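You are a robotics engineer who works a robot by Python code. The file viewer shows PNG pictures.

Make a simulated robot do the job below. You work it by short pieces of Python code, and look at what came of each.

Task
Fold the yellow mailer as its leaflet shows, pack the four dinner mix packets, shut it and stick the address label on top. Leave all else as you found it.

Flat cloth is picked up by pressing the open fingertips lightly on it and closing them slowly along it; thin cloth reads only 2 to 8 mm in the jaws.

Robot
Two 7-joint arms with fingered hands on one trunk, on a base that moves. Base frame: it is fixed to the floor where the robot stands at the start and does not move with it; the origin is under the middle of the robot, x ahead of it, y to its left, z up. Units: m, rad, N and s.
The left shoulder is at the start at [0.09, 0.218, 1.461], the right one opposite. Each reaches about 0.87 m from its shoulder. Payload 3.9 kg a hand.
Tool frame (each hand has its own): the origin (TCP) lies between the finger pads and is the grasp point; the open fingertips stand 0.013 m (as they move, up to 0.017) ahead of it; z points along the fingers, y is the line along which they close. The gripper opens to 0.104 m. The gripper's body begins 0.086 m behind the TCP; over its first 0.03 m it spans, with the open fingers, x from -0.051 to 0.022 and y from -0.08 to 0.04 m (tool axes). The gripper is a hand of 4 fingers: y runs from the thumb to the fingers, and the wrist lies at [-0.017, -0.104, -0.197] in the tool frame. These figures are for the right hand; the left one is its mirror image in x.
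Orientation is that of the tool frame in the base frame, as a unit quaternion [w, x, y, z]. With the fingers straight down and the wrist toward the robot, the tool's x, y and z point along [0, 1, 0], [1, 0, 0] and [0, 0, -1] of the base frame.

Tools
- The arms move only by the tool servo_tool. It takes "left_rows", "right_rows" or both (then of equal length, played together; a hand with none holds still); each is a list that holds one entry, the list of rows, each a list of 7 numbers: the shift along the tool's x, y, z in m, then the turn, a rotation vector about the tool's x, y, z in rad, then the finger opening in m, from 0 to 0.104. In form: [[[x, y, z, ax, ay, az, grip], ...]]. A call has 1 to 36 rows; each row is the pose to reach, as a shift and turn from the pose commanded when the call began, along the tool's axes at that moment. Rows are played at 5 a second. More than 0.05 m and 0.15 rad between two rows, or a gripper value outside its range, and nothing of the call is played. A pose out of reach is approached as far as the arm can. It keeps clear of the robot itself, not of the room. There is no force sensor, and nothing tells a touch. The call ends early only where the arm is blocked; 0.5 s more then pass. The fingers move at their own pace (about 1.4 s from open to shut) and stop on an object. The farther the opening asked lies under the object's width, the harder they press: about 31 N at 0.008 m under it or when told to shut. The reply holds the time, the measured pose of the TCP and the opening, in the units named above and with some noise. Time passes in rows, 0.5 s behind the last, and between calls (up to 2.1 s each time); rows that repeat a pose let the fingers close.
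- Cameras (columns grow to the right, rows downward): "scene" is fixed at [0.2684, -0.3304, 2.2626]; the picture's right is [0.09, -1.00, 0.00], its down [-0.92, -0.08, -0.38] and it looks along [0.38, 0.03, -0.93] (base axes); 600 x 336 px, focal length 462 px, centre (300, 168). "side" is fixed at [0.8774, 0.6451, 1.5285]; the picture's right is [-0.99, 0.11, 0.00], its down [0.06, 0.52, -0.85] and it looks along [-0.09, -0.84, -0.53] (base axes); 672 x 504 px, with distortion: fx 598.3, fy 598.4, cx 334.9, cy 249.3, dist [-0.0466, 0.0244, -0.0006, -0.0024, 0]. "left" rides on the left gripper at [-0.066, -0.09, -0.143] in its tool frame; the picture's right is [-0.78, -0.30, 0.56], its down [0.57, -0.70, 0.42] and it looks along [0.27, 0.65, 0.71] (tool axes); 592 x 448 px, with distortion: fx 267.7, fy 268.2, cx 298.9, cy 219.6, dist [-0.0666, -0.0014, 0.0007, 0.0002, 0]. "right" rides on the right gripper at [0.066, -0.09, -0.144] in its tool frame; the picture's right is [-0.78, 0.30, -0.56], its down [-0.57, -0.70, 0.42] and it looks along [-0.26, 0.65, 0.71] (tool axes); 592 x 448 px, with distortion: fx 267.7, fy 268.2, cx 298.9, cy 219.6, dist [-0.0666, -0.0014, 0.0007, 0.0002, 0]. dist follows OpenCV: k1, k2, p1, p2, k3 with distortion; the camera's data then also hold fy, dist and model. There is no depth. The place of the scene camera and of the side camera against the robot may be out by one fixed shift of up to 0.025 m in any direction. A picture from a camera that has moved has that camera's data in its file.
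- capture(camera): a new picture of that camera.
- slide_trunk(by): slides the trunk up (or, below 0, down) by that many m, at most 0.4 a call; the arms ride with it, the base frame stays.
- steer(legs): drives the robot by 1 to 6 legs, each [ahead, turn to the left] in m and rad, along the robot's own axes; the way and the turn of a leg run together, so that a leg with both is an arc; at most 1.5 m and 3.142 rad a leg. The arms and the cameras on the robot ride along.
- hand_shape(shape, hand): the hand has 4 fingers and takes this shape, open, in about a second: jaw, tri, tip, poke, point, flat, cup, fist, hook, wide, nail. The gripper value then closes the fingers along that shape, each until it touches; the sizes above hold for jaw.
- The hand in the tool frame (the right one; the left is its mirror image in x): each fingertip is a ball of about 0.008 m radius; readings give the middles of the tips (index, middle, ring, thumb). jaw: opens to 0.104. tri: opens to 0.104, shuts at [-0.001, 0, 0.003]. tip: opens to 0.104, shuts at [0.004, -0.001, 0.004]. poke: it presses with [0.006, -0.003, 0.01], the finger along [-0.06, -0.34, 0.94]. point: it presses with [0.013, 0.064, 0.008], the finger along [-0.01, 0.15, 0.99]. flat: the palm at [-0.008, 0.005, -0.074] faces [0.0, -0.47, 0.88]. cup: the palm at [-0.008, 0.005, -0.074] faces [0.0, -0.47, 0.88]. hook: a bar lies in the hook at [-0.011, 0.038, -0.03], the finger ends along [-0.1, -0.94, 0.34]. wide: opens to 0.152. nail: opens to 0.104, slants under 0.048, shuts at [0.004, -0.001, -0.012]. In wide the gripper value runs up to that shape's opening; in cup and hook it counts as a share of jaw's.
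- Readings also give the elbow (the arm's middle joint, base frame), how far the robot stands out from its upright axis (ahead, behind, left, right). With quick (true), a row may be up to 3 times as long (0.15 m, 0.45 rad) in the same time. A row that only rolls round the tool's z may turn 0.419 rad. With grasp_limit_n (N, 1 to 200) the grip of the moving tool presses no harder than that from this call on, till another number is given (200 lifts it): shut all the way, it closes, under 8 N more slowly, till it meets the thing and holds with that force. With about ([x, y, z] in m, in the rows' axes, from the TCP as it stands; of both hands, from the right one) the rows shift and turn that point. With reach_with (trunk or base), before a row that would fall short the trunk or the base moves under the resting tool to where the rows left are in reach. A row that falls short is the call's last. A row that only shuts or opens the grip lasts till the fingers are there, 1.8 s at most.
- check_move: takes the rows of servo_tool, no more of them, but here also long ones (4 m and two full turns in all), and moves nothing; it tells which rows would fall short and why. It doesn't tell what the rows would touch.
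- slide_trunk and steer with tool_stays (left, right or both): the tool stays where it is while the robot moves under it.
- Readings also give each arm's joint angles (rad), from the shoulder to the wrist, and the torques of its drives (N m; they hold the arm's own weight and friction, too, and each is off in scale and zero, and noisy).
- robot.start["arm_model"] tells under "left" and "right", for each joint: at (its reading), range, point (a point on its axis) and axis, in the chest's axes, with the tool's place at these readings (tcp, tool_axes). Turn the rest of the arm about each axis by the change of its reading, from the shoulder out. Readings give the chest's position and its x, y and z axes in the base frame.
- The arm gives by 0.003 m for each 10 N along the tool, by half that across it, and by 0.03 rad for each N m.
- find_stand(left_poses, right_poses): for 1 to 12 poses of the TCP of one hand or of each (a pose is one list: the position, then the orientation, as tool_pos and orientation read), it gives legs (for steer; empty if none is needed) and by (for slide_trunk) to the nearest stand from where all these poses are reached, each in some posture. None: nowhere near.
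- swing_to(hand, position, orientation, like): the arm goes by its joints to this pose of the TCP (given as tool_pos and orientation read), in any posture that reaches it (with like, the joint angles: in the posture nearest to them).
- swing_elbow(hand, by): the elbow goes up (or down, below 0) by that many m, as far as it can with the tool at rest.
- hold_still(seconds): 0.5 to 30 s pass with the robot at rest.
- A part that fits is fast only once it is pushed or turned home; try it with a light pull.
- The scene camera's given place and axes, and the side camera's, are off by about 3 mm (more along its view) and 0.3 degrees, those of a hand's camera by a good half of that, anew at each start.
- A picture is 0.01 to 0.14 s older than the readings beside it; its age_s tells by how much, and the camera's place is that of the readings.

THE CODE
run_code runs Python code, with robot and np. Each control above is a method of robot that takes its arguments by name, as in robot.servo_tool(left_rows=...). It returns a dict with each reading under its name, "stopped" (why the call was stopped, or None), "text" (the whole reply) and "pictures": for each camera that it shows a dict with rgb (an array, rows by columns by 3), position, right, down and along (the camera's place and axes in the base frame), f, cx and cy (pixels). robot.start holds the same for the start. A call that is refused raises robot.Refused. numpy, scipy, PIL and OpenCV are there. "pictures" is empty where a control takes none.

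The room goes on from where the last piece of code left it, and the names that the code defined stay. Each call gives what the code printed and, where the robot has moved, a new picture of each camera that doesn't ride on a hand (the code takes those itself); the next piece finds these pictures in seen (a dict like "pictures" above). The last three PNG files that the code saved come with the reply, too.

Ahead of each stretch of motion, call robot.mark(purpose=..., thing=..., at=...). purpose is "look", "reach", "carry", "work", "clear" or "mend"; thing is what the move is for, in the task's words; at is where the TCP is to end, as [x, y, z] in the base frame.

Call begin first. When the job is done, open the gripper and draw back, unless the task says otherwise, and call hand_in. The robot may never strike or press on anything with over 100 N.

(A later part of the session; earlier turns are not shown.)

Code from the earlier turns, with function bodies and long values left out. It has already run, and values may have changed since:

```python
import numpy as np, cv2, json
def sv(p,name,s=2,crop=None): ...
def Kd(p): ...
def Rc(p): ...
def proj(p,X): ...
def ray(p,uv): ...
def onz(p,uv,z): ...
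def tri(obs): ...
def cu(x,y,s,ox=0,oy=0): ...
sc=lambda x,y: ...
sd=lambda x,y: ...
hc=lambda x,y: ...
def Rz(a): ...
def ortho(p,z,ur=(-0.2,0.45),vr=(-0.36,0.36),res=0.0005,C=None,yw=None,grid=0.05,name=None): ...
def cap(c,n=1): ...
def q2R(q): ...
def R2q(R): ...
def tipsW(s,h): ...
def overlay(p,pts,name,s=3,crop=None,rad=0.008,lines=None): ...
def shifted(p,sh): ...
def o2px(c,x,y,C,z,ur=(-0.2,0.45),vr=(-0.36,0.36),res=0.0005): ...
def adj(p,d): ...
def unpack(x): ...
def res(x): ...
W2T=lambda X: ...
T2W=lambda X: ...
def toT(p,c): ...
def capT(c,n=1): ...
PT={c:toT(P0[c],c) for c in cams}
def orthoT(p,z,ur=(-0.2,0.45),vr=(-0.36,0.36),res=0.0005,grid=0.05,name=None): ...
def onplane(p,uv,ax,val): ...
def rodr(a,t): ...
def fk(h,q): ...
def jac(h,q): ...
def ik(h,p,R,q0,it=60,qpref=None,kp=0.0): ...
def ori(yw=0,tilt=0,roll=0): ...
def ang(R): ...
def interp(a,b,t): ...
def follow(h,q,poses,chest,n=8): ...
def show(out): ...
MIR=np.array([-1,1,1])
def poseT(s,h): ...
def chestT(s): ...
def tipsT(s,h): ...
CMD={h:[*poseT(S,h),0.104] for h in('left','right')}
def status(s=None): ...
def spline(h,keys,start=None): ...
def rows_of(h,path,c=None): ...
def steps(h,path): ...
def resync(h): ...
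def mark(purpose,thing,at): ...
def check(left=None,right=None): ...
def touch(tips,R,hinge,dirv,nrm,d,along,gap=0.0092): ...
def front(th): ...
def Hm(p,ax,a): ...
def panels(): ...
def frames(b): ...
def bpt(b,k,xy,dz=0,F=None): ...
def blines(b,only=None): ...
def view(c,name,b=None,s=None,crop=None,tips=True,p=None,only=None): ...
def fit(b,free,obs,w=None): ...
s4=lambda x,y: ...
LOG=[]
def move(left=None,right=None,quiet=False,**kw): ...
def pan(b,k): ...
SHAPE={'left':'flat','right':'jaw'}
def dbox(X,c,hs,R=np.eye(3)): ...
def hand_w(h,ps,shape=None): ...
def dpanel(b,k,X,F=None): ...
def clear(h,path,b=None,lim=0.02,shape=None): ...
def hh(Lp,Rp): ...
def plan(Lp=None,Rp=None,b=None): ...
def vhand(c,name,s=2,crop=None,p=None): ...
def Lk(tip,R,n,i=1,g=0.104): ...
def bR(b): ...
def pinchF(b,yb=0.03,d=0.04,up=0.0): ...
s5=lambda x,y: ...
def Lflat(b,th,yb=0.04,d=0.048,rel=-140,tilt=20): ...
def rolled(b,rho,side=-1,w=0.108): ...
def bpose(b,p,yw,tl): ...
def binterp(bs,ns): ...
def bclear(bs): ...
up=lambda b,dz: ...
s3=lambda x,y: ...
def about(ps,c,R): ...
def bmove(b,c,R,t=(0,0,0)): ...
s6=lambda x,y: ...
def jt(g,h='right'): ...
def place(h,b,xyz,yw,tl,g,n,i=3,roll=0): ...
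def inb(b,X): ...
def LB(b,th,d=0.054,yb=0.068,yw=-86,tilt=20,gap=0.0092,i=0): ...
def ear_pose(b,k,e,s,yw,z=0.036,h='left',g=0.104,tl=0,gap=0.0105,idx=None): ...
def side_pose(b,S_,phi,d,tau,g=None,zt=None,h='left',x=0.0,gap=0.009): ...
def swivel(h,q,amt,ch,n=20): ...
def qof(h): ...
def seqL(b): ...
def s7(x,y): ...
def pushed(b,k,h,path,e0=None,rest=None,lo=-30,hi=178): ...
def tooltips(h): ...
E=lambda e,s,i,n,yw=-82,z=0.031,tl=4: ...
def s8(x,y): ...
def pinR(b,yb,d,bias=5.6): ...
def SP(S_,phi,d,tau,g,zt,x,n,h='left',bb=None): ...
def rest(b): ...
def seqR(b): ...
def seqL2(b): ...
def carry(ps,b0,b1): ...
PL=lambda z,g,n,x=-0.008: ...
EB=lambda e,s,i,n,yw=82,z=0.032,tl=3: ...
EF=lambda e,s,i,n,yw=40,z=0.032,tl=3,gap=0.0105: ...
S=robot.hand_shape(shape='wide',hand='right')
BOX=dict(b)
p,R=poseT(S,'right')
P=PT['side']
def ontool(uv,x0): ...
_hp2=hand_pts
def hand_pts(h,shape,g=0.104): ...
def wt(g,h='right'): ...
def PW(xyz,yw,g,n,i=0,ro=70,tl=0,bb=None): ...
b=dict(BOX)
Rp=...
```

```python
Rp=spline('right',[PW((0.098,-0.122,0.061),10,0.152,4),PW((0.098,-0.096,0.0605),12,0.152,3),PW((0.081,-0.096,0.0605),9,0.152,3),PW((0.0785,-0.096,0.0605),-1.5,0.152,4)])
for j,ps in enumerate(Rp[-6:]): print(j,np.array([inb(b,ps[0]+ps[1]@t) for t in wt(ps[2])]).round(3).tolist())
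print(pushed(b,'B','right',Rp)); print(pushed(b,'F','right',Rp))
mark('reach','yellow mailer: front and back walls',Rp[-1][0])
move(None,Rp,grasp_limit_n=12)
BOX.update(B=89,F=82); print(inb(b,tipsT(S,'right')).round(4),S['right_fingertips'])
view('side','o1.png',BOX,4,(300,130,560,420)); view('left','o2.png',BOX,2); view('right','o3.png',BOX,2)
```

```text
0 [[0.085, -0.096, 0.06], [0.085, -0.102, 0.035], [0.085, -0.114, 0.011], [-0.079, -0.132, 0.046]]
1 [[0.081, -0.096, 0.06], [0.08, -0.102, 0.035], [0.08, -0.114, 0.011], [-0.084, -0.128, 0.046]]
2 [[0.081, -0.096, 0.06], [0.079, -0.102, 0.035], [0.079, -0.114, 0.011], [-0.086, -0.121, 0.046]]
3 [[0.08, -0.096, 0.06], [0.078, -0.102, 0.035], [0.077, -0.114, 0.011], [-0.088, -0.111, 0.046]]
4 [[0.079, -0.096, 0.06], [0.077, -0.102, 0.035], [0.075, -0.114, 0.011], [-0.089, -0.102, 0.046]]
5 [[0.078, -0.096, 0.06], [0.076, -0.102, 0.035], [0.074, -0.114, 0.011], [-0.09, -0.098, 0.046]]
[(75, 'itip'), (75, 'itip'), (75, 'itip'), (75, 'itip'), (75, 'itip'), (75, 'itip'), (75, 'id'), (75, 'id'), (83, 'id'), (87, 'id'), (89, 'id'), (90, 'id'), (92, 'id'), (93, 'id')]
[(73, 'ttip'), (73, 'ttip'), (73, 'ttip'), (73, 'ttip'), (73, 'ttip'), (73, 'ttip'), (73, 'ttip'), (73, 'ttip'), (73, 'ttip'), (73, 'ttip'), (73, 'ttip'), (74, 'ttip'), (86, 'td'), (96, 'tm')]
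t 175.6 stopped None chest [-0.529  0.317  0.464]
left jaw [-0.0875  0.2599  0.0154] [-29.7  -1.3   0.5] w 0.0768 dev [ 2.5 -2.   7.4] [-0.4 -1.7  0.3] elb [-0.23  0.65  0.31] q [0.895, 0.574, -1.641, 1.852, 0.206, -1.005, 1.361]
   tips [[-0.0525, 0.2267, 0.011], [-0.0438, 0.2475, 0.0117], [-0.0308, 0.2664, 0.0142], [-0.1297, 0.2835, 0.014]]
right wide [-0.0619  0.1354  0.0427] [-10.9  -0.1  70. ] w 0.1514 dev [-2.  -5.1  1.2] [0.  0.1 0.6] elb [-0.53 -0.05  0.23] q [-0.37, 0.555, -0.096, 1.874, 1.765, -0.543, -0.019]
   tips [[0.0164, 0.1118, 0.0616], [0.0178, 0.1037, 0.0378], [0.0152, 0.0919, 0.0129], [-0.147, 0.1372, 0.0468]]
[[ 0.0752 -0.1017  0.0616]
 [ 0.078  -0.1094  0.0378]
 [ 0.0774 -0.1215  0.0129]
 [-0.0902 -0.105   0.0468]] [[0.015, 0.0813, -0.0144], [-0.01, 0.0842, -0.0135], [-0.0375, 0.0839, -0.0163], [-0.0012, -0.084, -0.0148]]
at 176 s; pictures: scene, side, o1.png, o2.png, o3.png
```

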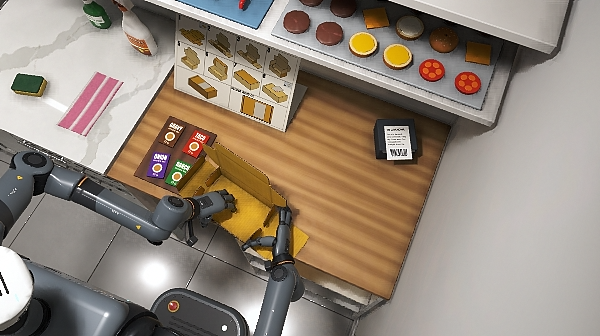

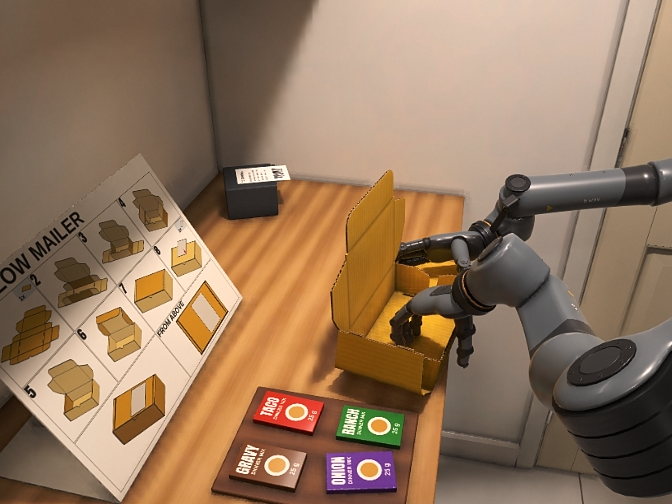

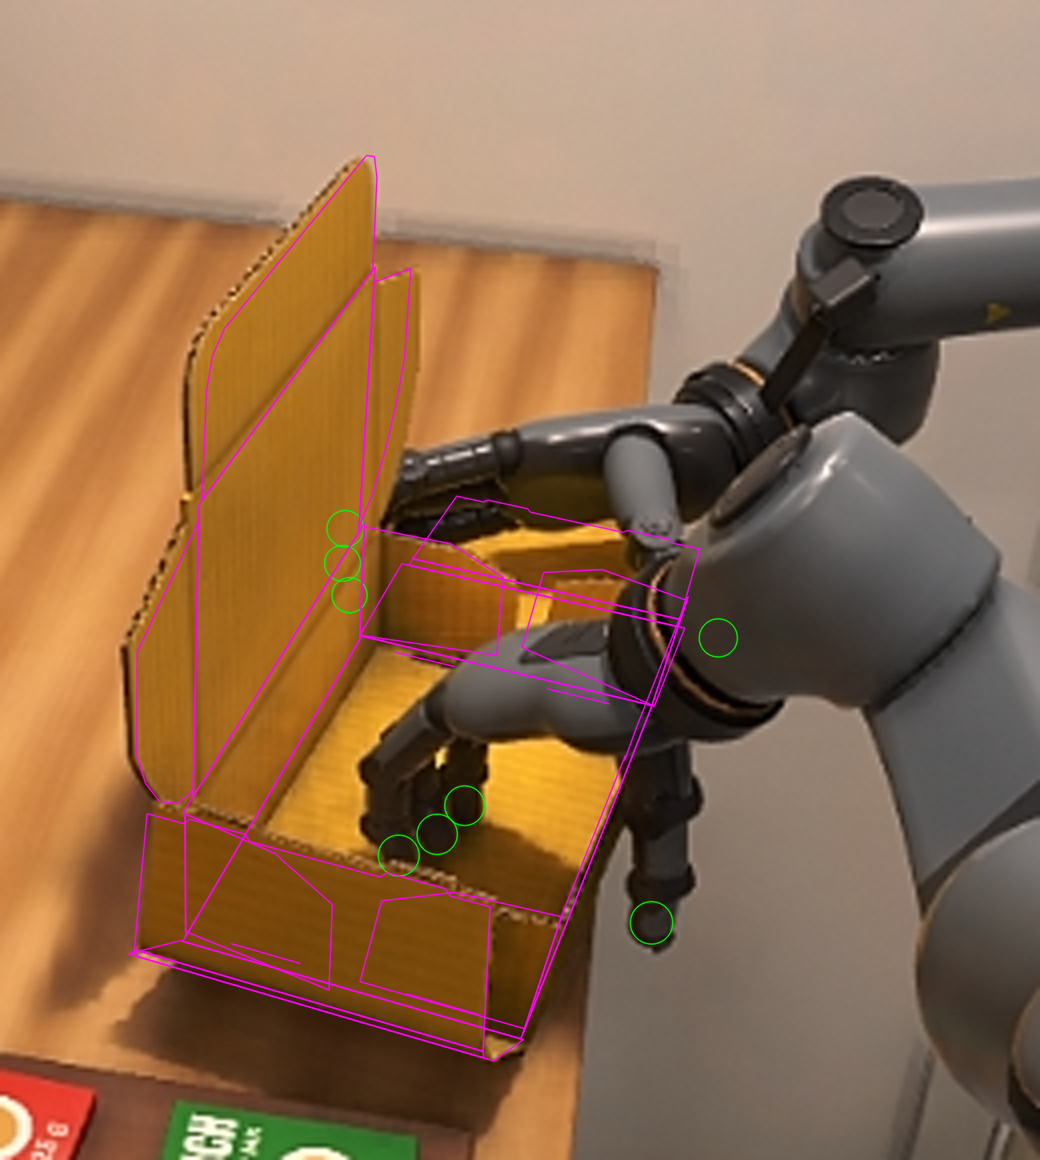

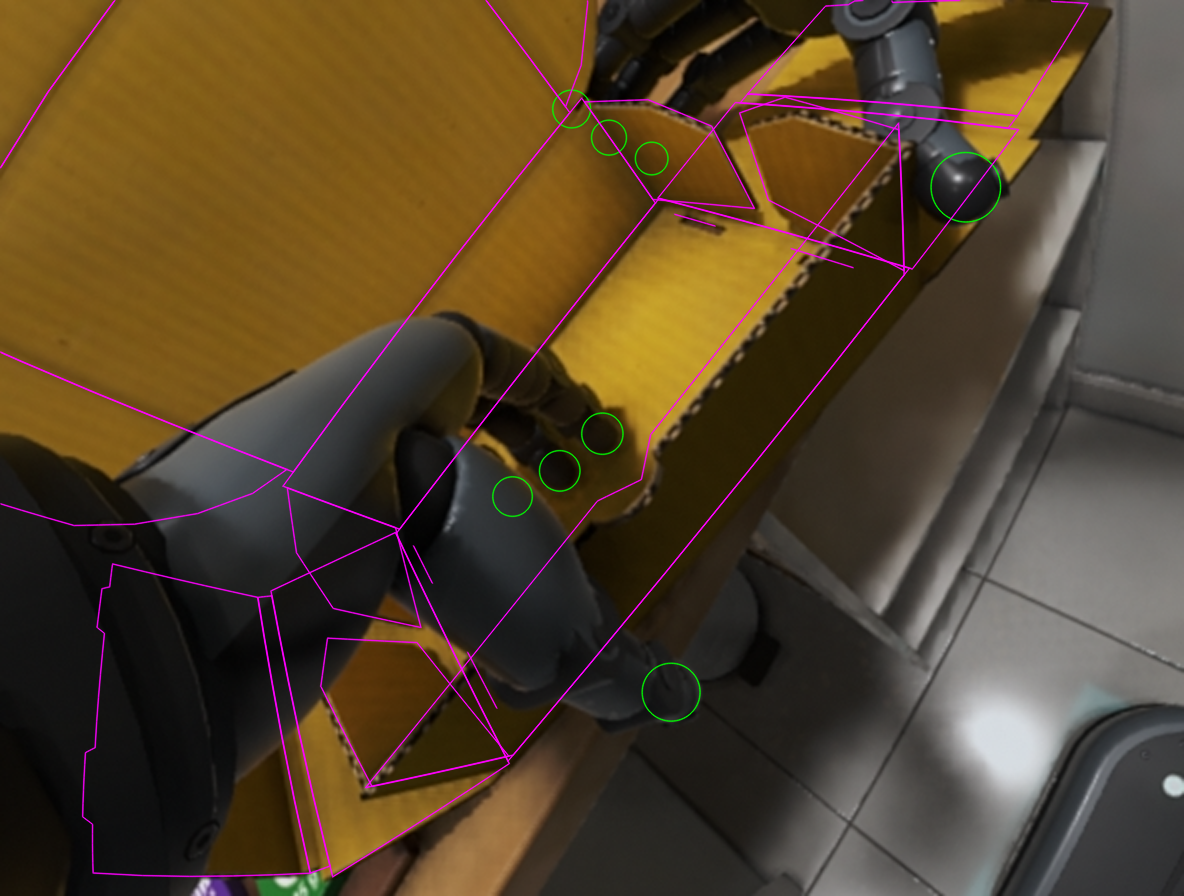

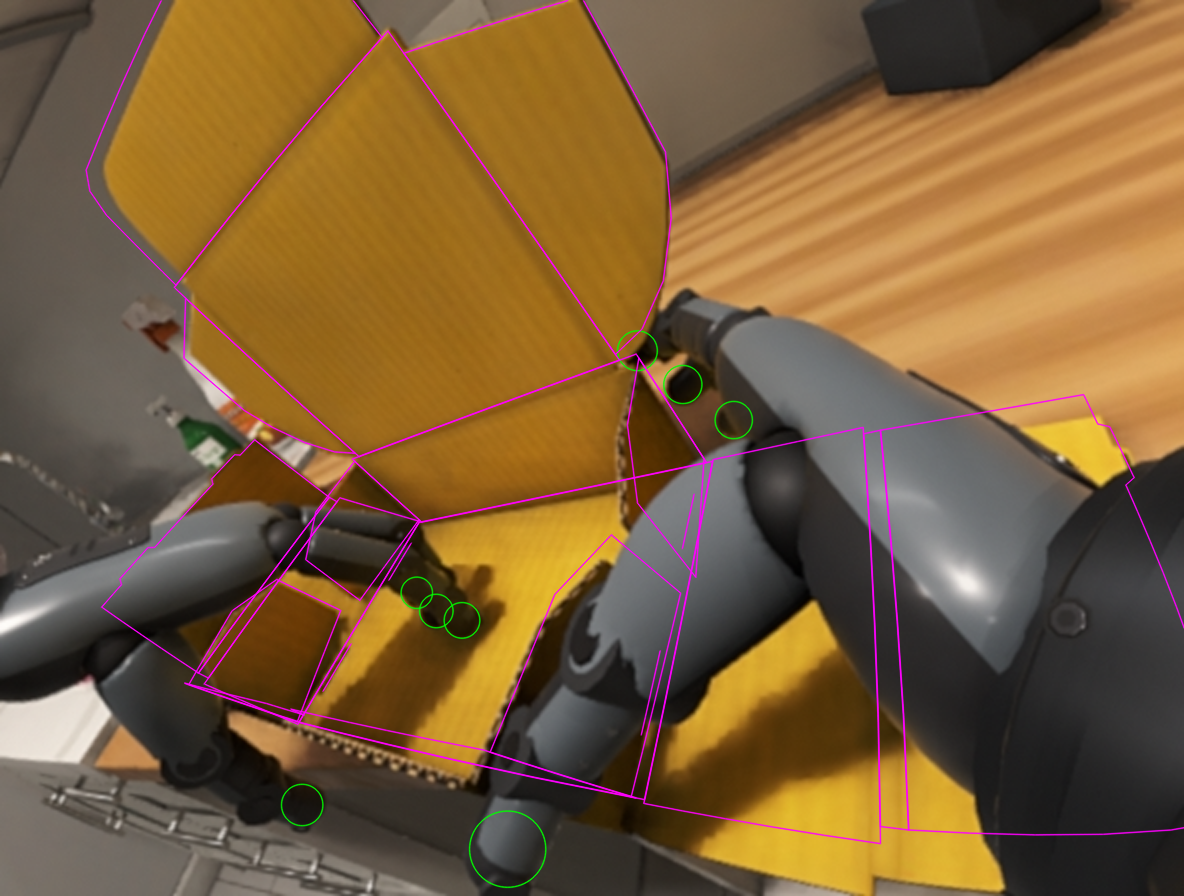

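```python
fit(BOX,['x','y','yaw','B','F','eFR'],[('left','base',(0.035,-0.102),hc(702,223)),('left','SR',(-0.0675,-0.171),hc(1040,141)),('left','IR',(-0.0605,-0.2385),hc(1111,10)),('left','F',(-0.129,-0.105),hc(915,146)),('left','F',(-0.129,0.105),hc(366,795)),('left','F',(-0.0665,0.105),hc(508,762)),('left','eFR',(-0.1245,-0.143),hc(805,111)),
 ('side','lid',(0.258,0.097),s8(185,496)),('side','lid',(0.258,-0.097),s8(376,268)),('right','lid',(0.258,-0.097),hc(389,32)),('right','lid',(0.258,0.097),hc(183,280)),('right','F',(-0.129,-0.105),hc(480,786)),('right','IR',(0.0605,-0.2385),hc(1100,418))])
print(inb(BOX,tipsT(S,'right')).round(4)); print(LOG[-2][0]['right_joint torques'],S['right_joint torques'])
sv(capT('left',4),'o1.png',6,(380,0,540,160)); sv(capT('right',4),'o2.png',5,(200,300,380,448)); sv(capT('scene',4),'o3.png',10,(220,185,320,275))
```

```text
{'x': -0.0432, 'y': 0.2266, 'yaw': -11.8, 'B': 87.2, 'F': 81.5, 'eFR': 84.1} res [ 0.8  0.6  1.8  4.3  3.7  0.5  3.1  0.7  0.6  1.8  0.2 10.6  1.2]
[[ 0.0819 -0.1002  0.0616]
 [ 0.0849 -0.1078  0.0378]
 [ 0.0848 -0.1199  0.0129]
 [-0.0833 -0.1088  0.0468]]
[4.02, 8.63, 6.59, 6.14, 0.45, 0.11, -0.17] [4.95, 4.4, 2.69, 7.73, 0.71, 0.15, -0.14]
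at 176 s; pictures: o1.png, o2.png, o3.png
```

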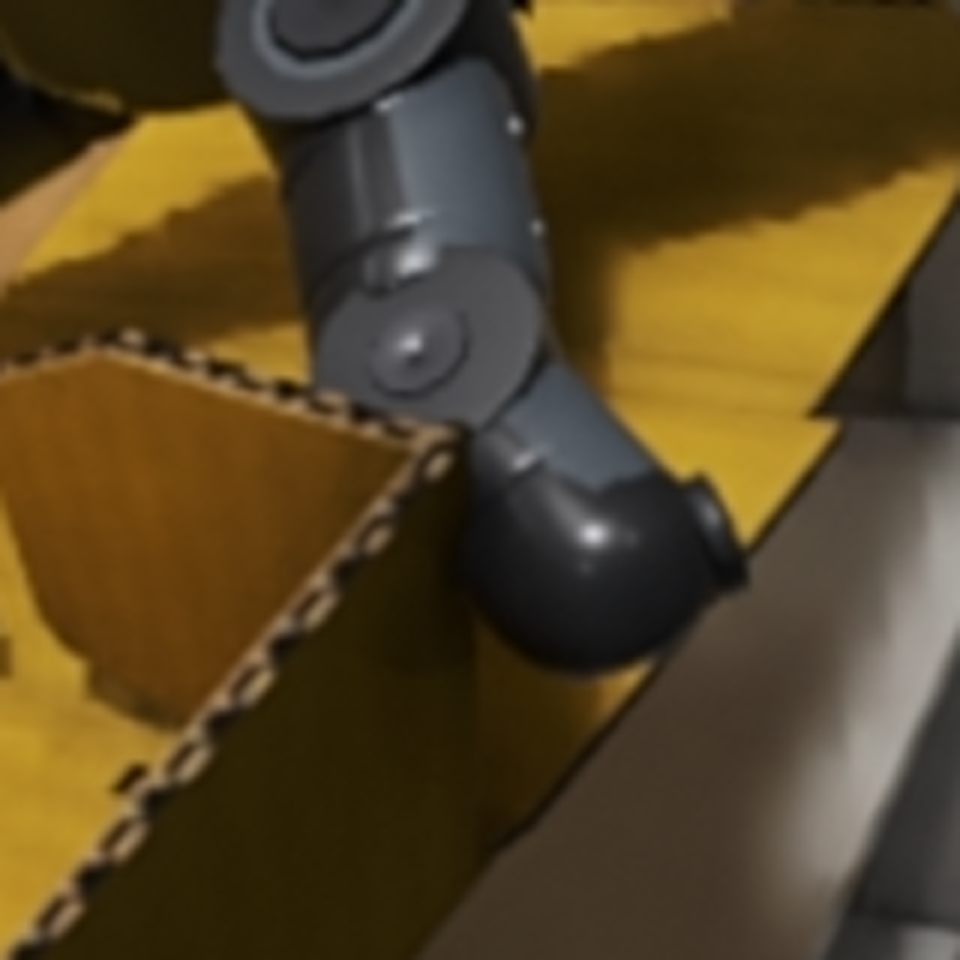

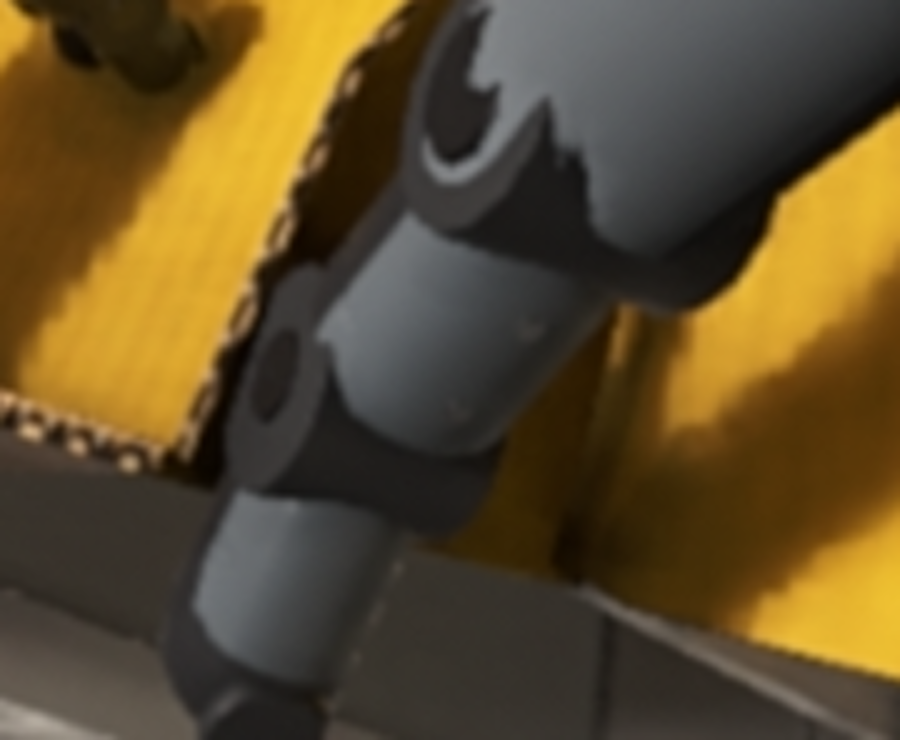

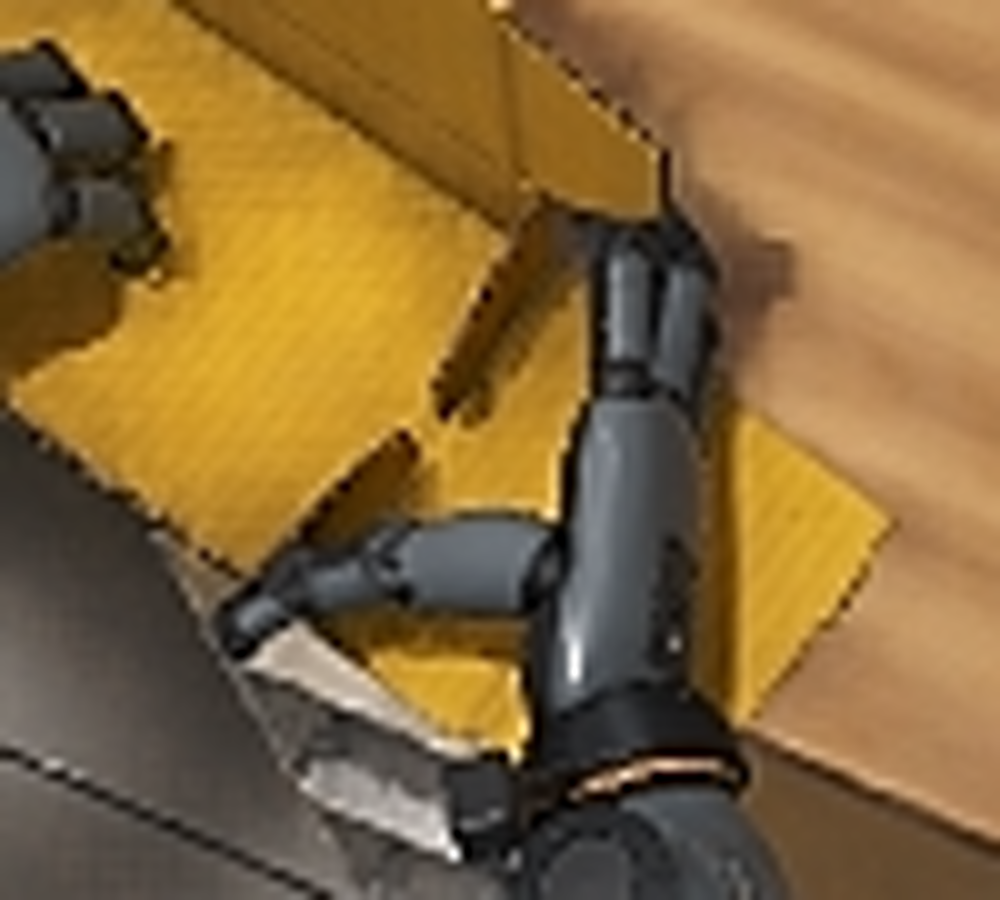

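```python
b=dict(BOX,B=88,F=88)
Rp=spline('right',[PW((0.080,-0.097,0.0605),3,0.152,2),PW((0.0795,-0.097,0.0605),2.5,0.152,2),PW((0.079,-0.096,0.0605),-0.3,0.152,3),PW((0.079,-0.096,0.0605),-0.3,0.134,4)])
for j,ps in enumerate(Rp): print(j,np.array([inb(b,ps[0]+ps[1]@t) for t in wt(ps[2])]).round(3).tolist())
c=CMD['left']; tipL=c[0]+c[1]@jt(c[2],'left')[1]
Lp=spline('left',[(tipL-c[1]@jt(0.056,'left')[1],None,0.056,4)])
plan(Lp,Rp,b)
mark('reach','yellow mailer: front and back walls',Rp[-1][0])
move(Lp,Rp)
BOX.update(B=89,F=89); print(inb(b,tipsT(S,'right')).round(4),S['right_fingertips'])
view('side','o1.png',BOX,4,(300,130,560,420)); view('left','o2.png',BOX,2); view('right','o3.png',BOX,2)
```

```text
0 [[0.083, -0.096, 0.06], [0.081, -0.102, 0.035], [0.079, -0.114, 0.011], [-0.085, -0.107, 0.046]]
1 [[0.08, -0.097, 0.06], [0.078, -0.103, 0.035], [0.077, -0.115, 0.011], [-0.087, -0.112, 0.046]]
2 [[0.08, -0.097, 0.06], [0.078, -0.103, 0.035], [0.077, -0.115, 0.011], [-0.088, -0.112, 0.046]]
3 [[0.08, -0.097, 0.06], [0.078, -0.103, 0.035], [0.076, -0.115, 0.011], [-0.088, -0.111, 0.046]]
4 [[0.079, -0.097, 0.06], [0.077, -0.103, 0.035], [0.076, -0.115, 0.011], [-0.088, -0.108, 0.046]]
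5 [[0.079, -0.096, 0.06], [0.077, -0.102, 0.035], [0.075, -0.114, 0.011], [-0.089, -0.104, 0.046]]
6 [[0.079, -0.096, 0.06], [0.077, -0.102, 0.035], [0.075, -0.114, 0.011], [-0.089, -0.101, 0.046]]
7 [[0.079, -0.096, 0.06], [0.077, -0.102, 0.035], [0.075, -0.114, 0.012], [-0.086, -0.101, 0.047]]
8 [[0.079, -0.096, 0.06], [0.078, -0.102, 0.036], [0.076, -0.114, 0.013], [-0.08, -0.102, 0.047]]
9 [[0.079, -0.096, 0.06], [0.078, -0.103, 0.036], [0.076, -0.114, 0.013], [-0.074, -0.102, 0.048]]
10 [[0.079, -0.096, 0.06], [0.078, -0.103, 0.036], [0.076, -0.115, 0.014], [-0.071, -0.102, 0.048]]
left n 11 steps [0.004 0.   ]
  err 0.000 ymin 0.30 marg 0.68
  q [ 0.91  0.55 -1.64  1.8   0.26 -0.98  1.33] err 0.000 elb [-0.23  0.64  0.31] wr [-0.15  0.32  0.21] ymin 0.30 marg 0.71 j4
right n 11 steps [0.004 0.023]
  err 0.000 ymin -0.05 marg 0.62
  q [-0.37  0.56 -0.1   1.88  1.75 -0.52 -0.  ] err 0.000 elb [-0.53 -0.05  0.23] wr [-0.2  -0.03  0.1 ] ymin -0.05 marg 0.63 j4
every row is in reach
left 
  left near: table -6mm(itip@0), base -9mm(itip@0), F -6mm(tp@3)
  right near: table 3mm(rtip@0), base 5mm(rtip@6), F -6mm(ttip@10), B -2mm(id@6), lid 2mm(itip@5), eFR -5mm(ttip@10), eBR -2mm(id@6), SR 3mm(rtip@6), wR -2mm(id@6), rR 20mm(rpip@1)
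  hand-hand (np.float64(0.098), 'ipip', 'itip', 10)
t 178.4 stopped None chest [-0.53   0.319  0.463]
left jaw [-0.0796  0.2544  0.0155] [-29.9  -1.5  -0.3] w 0.0526 dev [ 0.9 -2.   8.1] [-1.  -1.2  0.1] elb [-0.23  0.64  0.31] q [0.906, 0.553, -1.628, 1.819, 0.239, -0.983, 1.344]
   tips [[-0.0543, 0.2288, 0.011], [-0.0471, 0.2477, 0.0101], [-0.0391, 0.2681, 0.0139], [-0.1125, 0.2737, 0.0133]]
right wide [-0.0593  0.1331  0.0465] [-12.2   0.1  70.1] w 0.1449 dev [-0.9 -0.5  1.6] [ 0.1 -0.1 -0. ] elb [-0.53 -0.05  0.23] q [-0.379, 0.555, -0.089, 1.883, 1.756, -0.527, -0.005]
   tips [[0.0159, 0.1104, 0.0637], [0.0156, 0.1029, 0.0396], [0.0108, 0.0966, 0.0166], [-0.1408, 0.1395, 0.0498]]
[[ 0.0817 -0.1016  0.0637]
 [ 0.083  -0.1091  0.0396]
 [ 0.0795 -0.1162  0.0166]
 [-0.0776 -0.1053  0.0498]] [[0.0139, 0.0783, -0.0118], [-0.0113, 0.0796, -0.0106], [-0.0354, 0.0761, -0.0095], [-0.0005, -0.081, -0.0114]]
at 178 s; pictures: scene, side, o1.png, o2.png, o3.png
```

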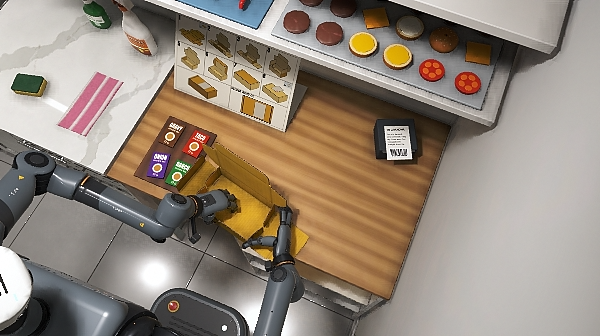

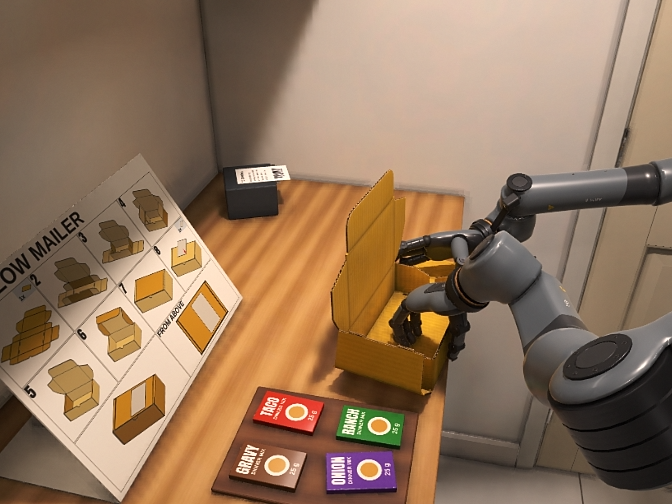

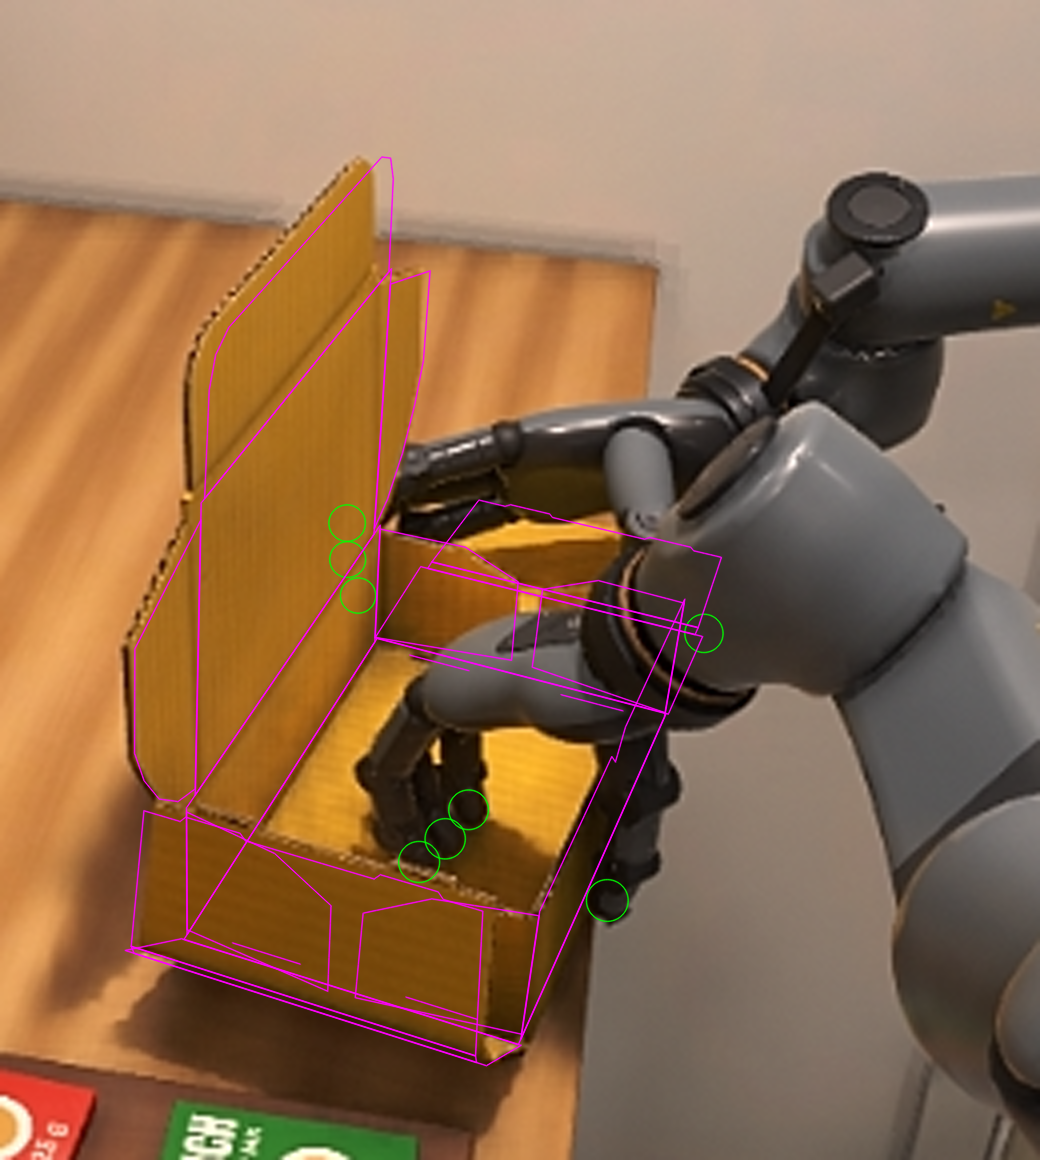

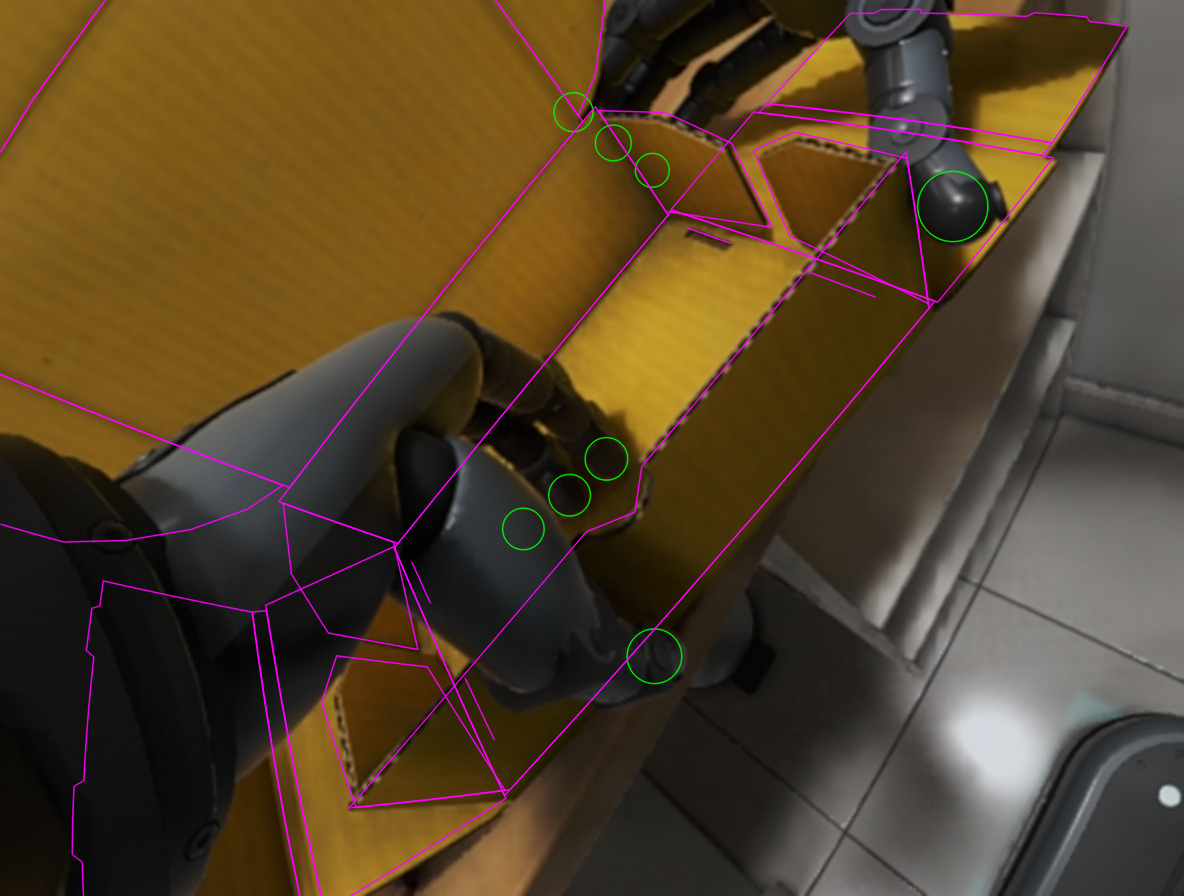

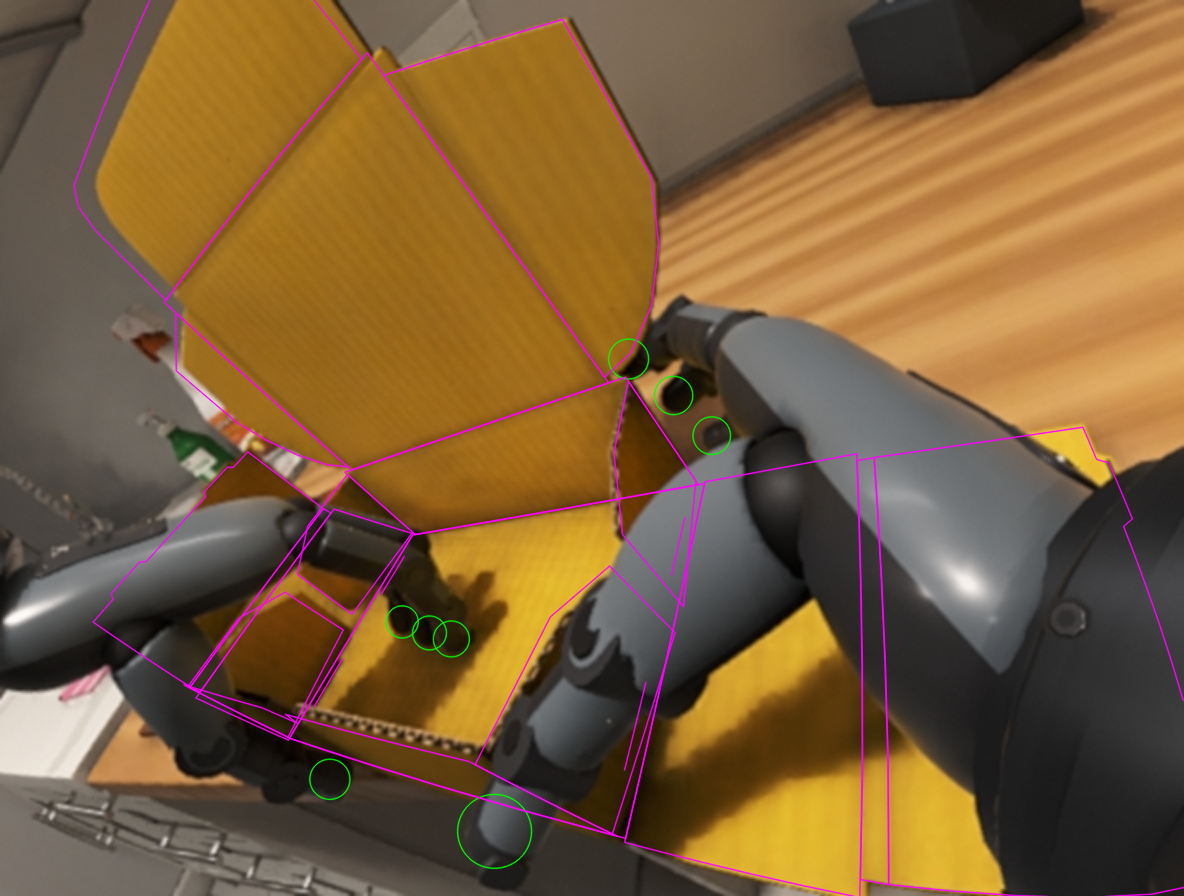

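```python
BOX.update(B=87.5,F=89); b=dict(BOX)
c=CMD['left']; tipL=c[0]+c[1]@jt(c[2],'left')[1]
k0=SP(30,54,0.05,24,0.104,None,-0.012,4)
Lp=spline('left',[(tipL-c[1]@jt(0.085,'left')[1],None,0.085,3),PL(0.03,0.092,2,-0.012),place('left',b,(-0.012,0.04,0.125),-36,2,0.104,5,1),place('left',b,(-0.012,0.165,0.14),-78,14,0.104,7,1),k0[0]])
print(inb(b,k0[0][0]+k0[0][1]@jt(0.104,'left')[1]))
plan(Lp,None,b); show(follow('left',qof('left'),Lp,chestT(S),2)[4::4])
K=[SP(52,61,0.05,32,0.104,None,-0.012,3),SP(73,70,0.05,42,0.09,None,-0.012,3),SP(88,84,0.048,None,None,0.034,-0.012,4),SP(90,110,0.046,None,None,0.034,-0.012,3),SP(90,136,0.044,None,None,0.033,-0.012,3)]
Lp2=spline('left',[k for k,_ in K],start=Lp[-1]); bs=binterp([k0[1]]+[bb for _,bb in K],[k[3] for k,_ in K]); clear('left',Lp2,bs); hh(Lp2,[CMD['right']])
show(follow('left',qof('left'),Lp+Lp2,chestT(S),2)[len(Lp)::3])
```

```text
[-0.012       0.18000455  0.08731736]
left n 21 steps [0.029 0.126]
  err 0.000 ymin 0.30 marg 0.28
  q [ 0.94  0.93 -1.23  1.29  2.52 -1.14 -1.75] err 0.000 elb [-0.25  0.73  0.38] wr [0.04 0.63 0.2 ] ymin 0.58 marg 0.34 j5
every row is in reach
left 
  left near: table -7mm(itip@1), base -9mm(itip@2), F -2mm(tp@0), IL 7mm(itip@18), board 16mm(ttip@20)
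  hand-hand (np.float64(0.098), 'id', 'ttip', 4)
  q [ 0.93  0.64 -1.63  1.96  0.28 -1.03  1.32] err 0.000 elb [-0.23  0.67  0.33] wr [-0.17  0.33  0.24] ymin 0.32 marg 0.55 j4
  q [ 1.05  0.88 -1.58  2.21  0.42 -0.91  1.11] err 0.000 elb [-0.23  0.72  0.39] wr [-0.16  0.38  0.31] ymin 0.35 marg 0.30 j4
  q [ 1.27  1.18 -1.78  2.2   0.8  -0.32  0.53] err 0.000 elb [-0.26  0.76  0.47] wr [-0.11  0.49  0.31] ymin 0.44 marg 0.31 j4
  q [ 1.76  1.   -2.52  1.75  0.53  0.68  0.67] err 0.000 elb [-0.22  0.71  0.56] wr [-0.02  0.6   0.29] ymin 0.55 marg 0.04 j3
  q [ 1.46  0.78 -2.48  1.27  0.53  1.12  0.55] err 0.000 elb [-0.19  0.68  0.47] wr [0.04 0.63 0.2 ] ymin 0.58 marg 0.08 j3
  left near: board 11mm(ttip@5), IL -1mm(itip@7), eFL -3mm(ttip@15), SL -0mm(ttip@10), rL 13mm(td@15)
  hand-hand (np.float64(0.141), 'ipip', 'ttip', 15)
  q [ 1.46  0.78 -2.47  1.28  0.54  1.12  0.55] err 0.000 elb [-0.19  0.68  0.47] wr [0.03 0.63 0.2 ] ymin 0.58 marg 0.10 j3
  q [ 1.39  0.72 -2.37  1.27  0.62  1.18  0.51] err 0.000 elb [-0.19  0.67  0.44] wr [0.03 0.59 0.18] ymin 0.54 marg 0.19 j3
  q [ 1.32  0.64 -2.31  1.24  0.68  1.18  0.48] err 0.000 elb [-0.19  0.65  0.41] wr [0.02 0.55 0.15] ymin 0.50 marg 0.26 j3
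  q [ 1.32  0.6  -2.29  1.27  0.69  1.11  0.47] err 0.000 elb [-0.18  0.64  0.41] wr [0.01 0.52 0.15] ymin 0.47 marg 0.28 j3
  q [ 1.5   0.61 -2.36  1.45  0.65  0.78  0.54] err 0.000 elb [-0.17  0.63  0.46] wr [0.   0.48 0.19] ymin 0.44 marg 0.21 j3
  q [ 1.65  0.53 -2.44  1.53  0.61  0.56  0.67] err 0.000 elb [-0.16  0.6   0.5 ] wr [-0.    0.44  0.22] ymin 0.41 marg 0.12 j3
at 178 s; pictures: scene, side
```

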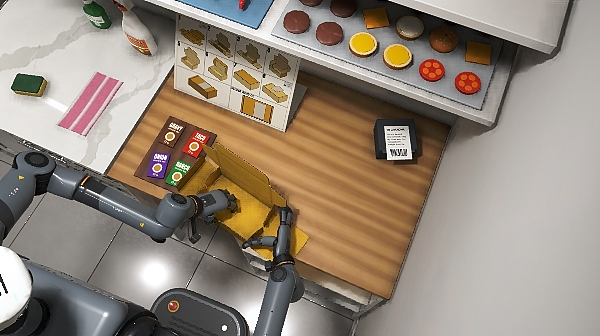

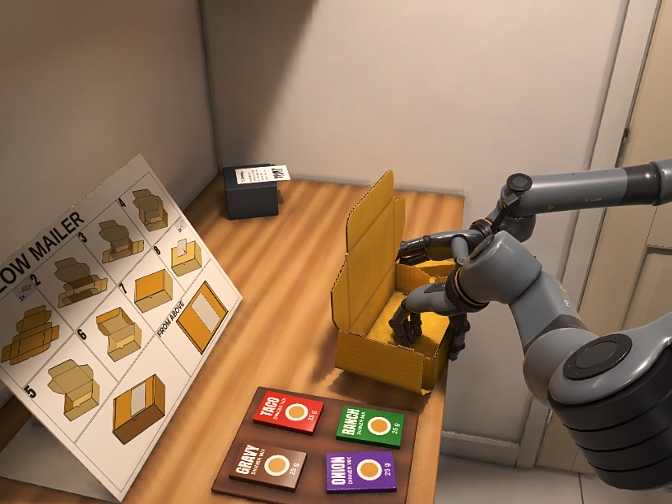

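```python
mark('reach','yellow mailer: left side wall',Lp[-1][0])
move(Lp,None,grasp_limit_n=25)
print(inb(b,tipsT(S,'right')).round(4),S['right_fingertips'])
view('side','o1.png',BOX,2); view('left','o2.png',BOX,2); view('right','o3.png',BOX,2)
```

```text
t 183.5 stopped None chest [-0.529  0.318  0.464]
left jaw [-0.0179  0.4627  0.0687] [-102.1   24.5    0.2] w 0.1039 dev [-0.7 -0.1  2.1] [-0.5 -0.1 -0.1] elb [-0.2   0.69  0.45] q [1.382, 0.841, -2.33, 1.246, 0.38, 1.098, 0.623]
   tips [[-0.0409, 0.4111, 0.0906], [-0.0194, 0.4028, 0.0924], [0.0058, 0.4026, 0.0927], [-0.0065, 0.5151, 0.0432]]
right wide [-0.059   0.1316  0.044 ] [-12.3   0.   70. ] w 0.1349 dev [-0.6 -2.  -0.9] [-0.  -0.  -0.2] elb [-0.52 -0.05  0.23] q [-0.377, 0.555, -0.091, 1.881, 1.756, -0.524, -0.007]
   tips [[0.0131, 0.1132, 0.0591], [0.0121, 0.1066, 0.0357], [0.0086, 0.0948, 0.0135], [-0.1348, 0.1423, 0.0456]]
[[ 0.0784 -0.0994  0.0591]
 [ 0.0788 -0.1061  0.0357]
 [ 0.0778 -0.1184  0.0135]
 [-0.0723 -0.1014  0.0456]] [[0.0132, 0.0744, -0.0076], [-0.011, 0.0748, -0.0059], [-0.0361, 0.0739, -0.0098], [-0.0004, -0.0763, -0.006]]
at 184 s; pictures: scene, side, o1.png, o2.png, o3.png
```

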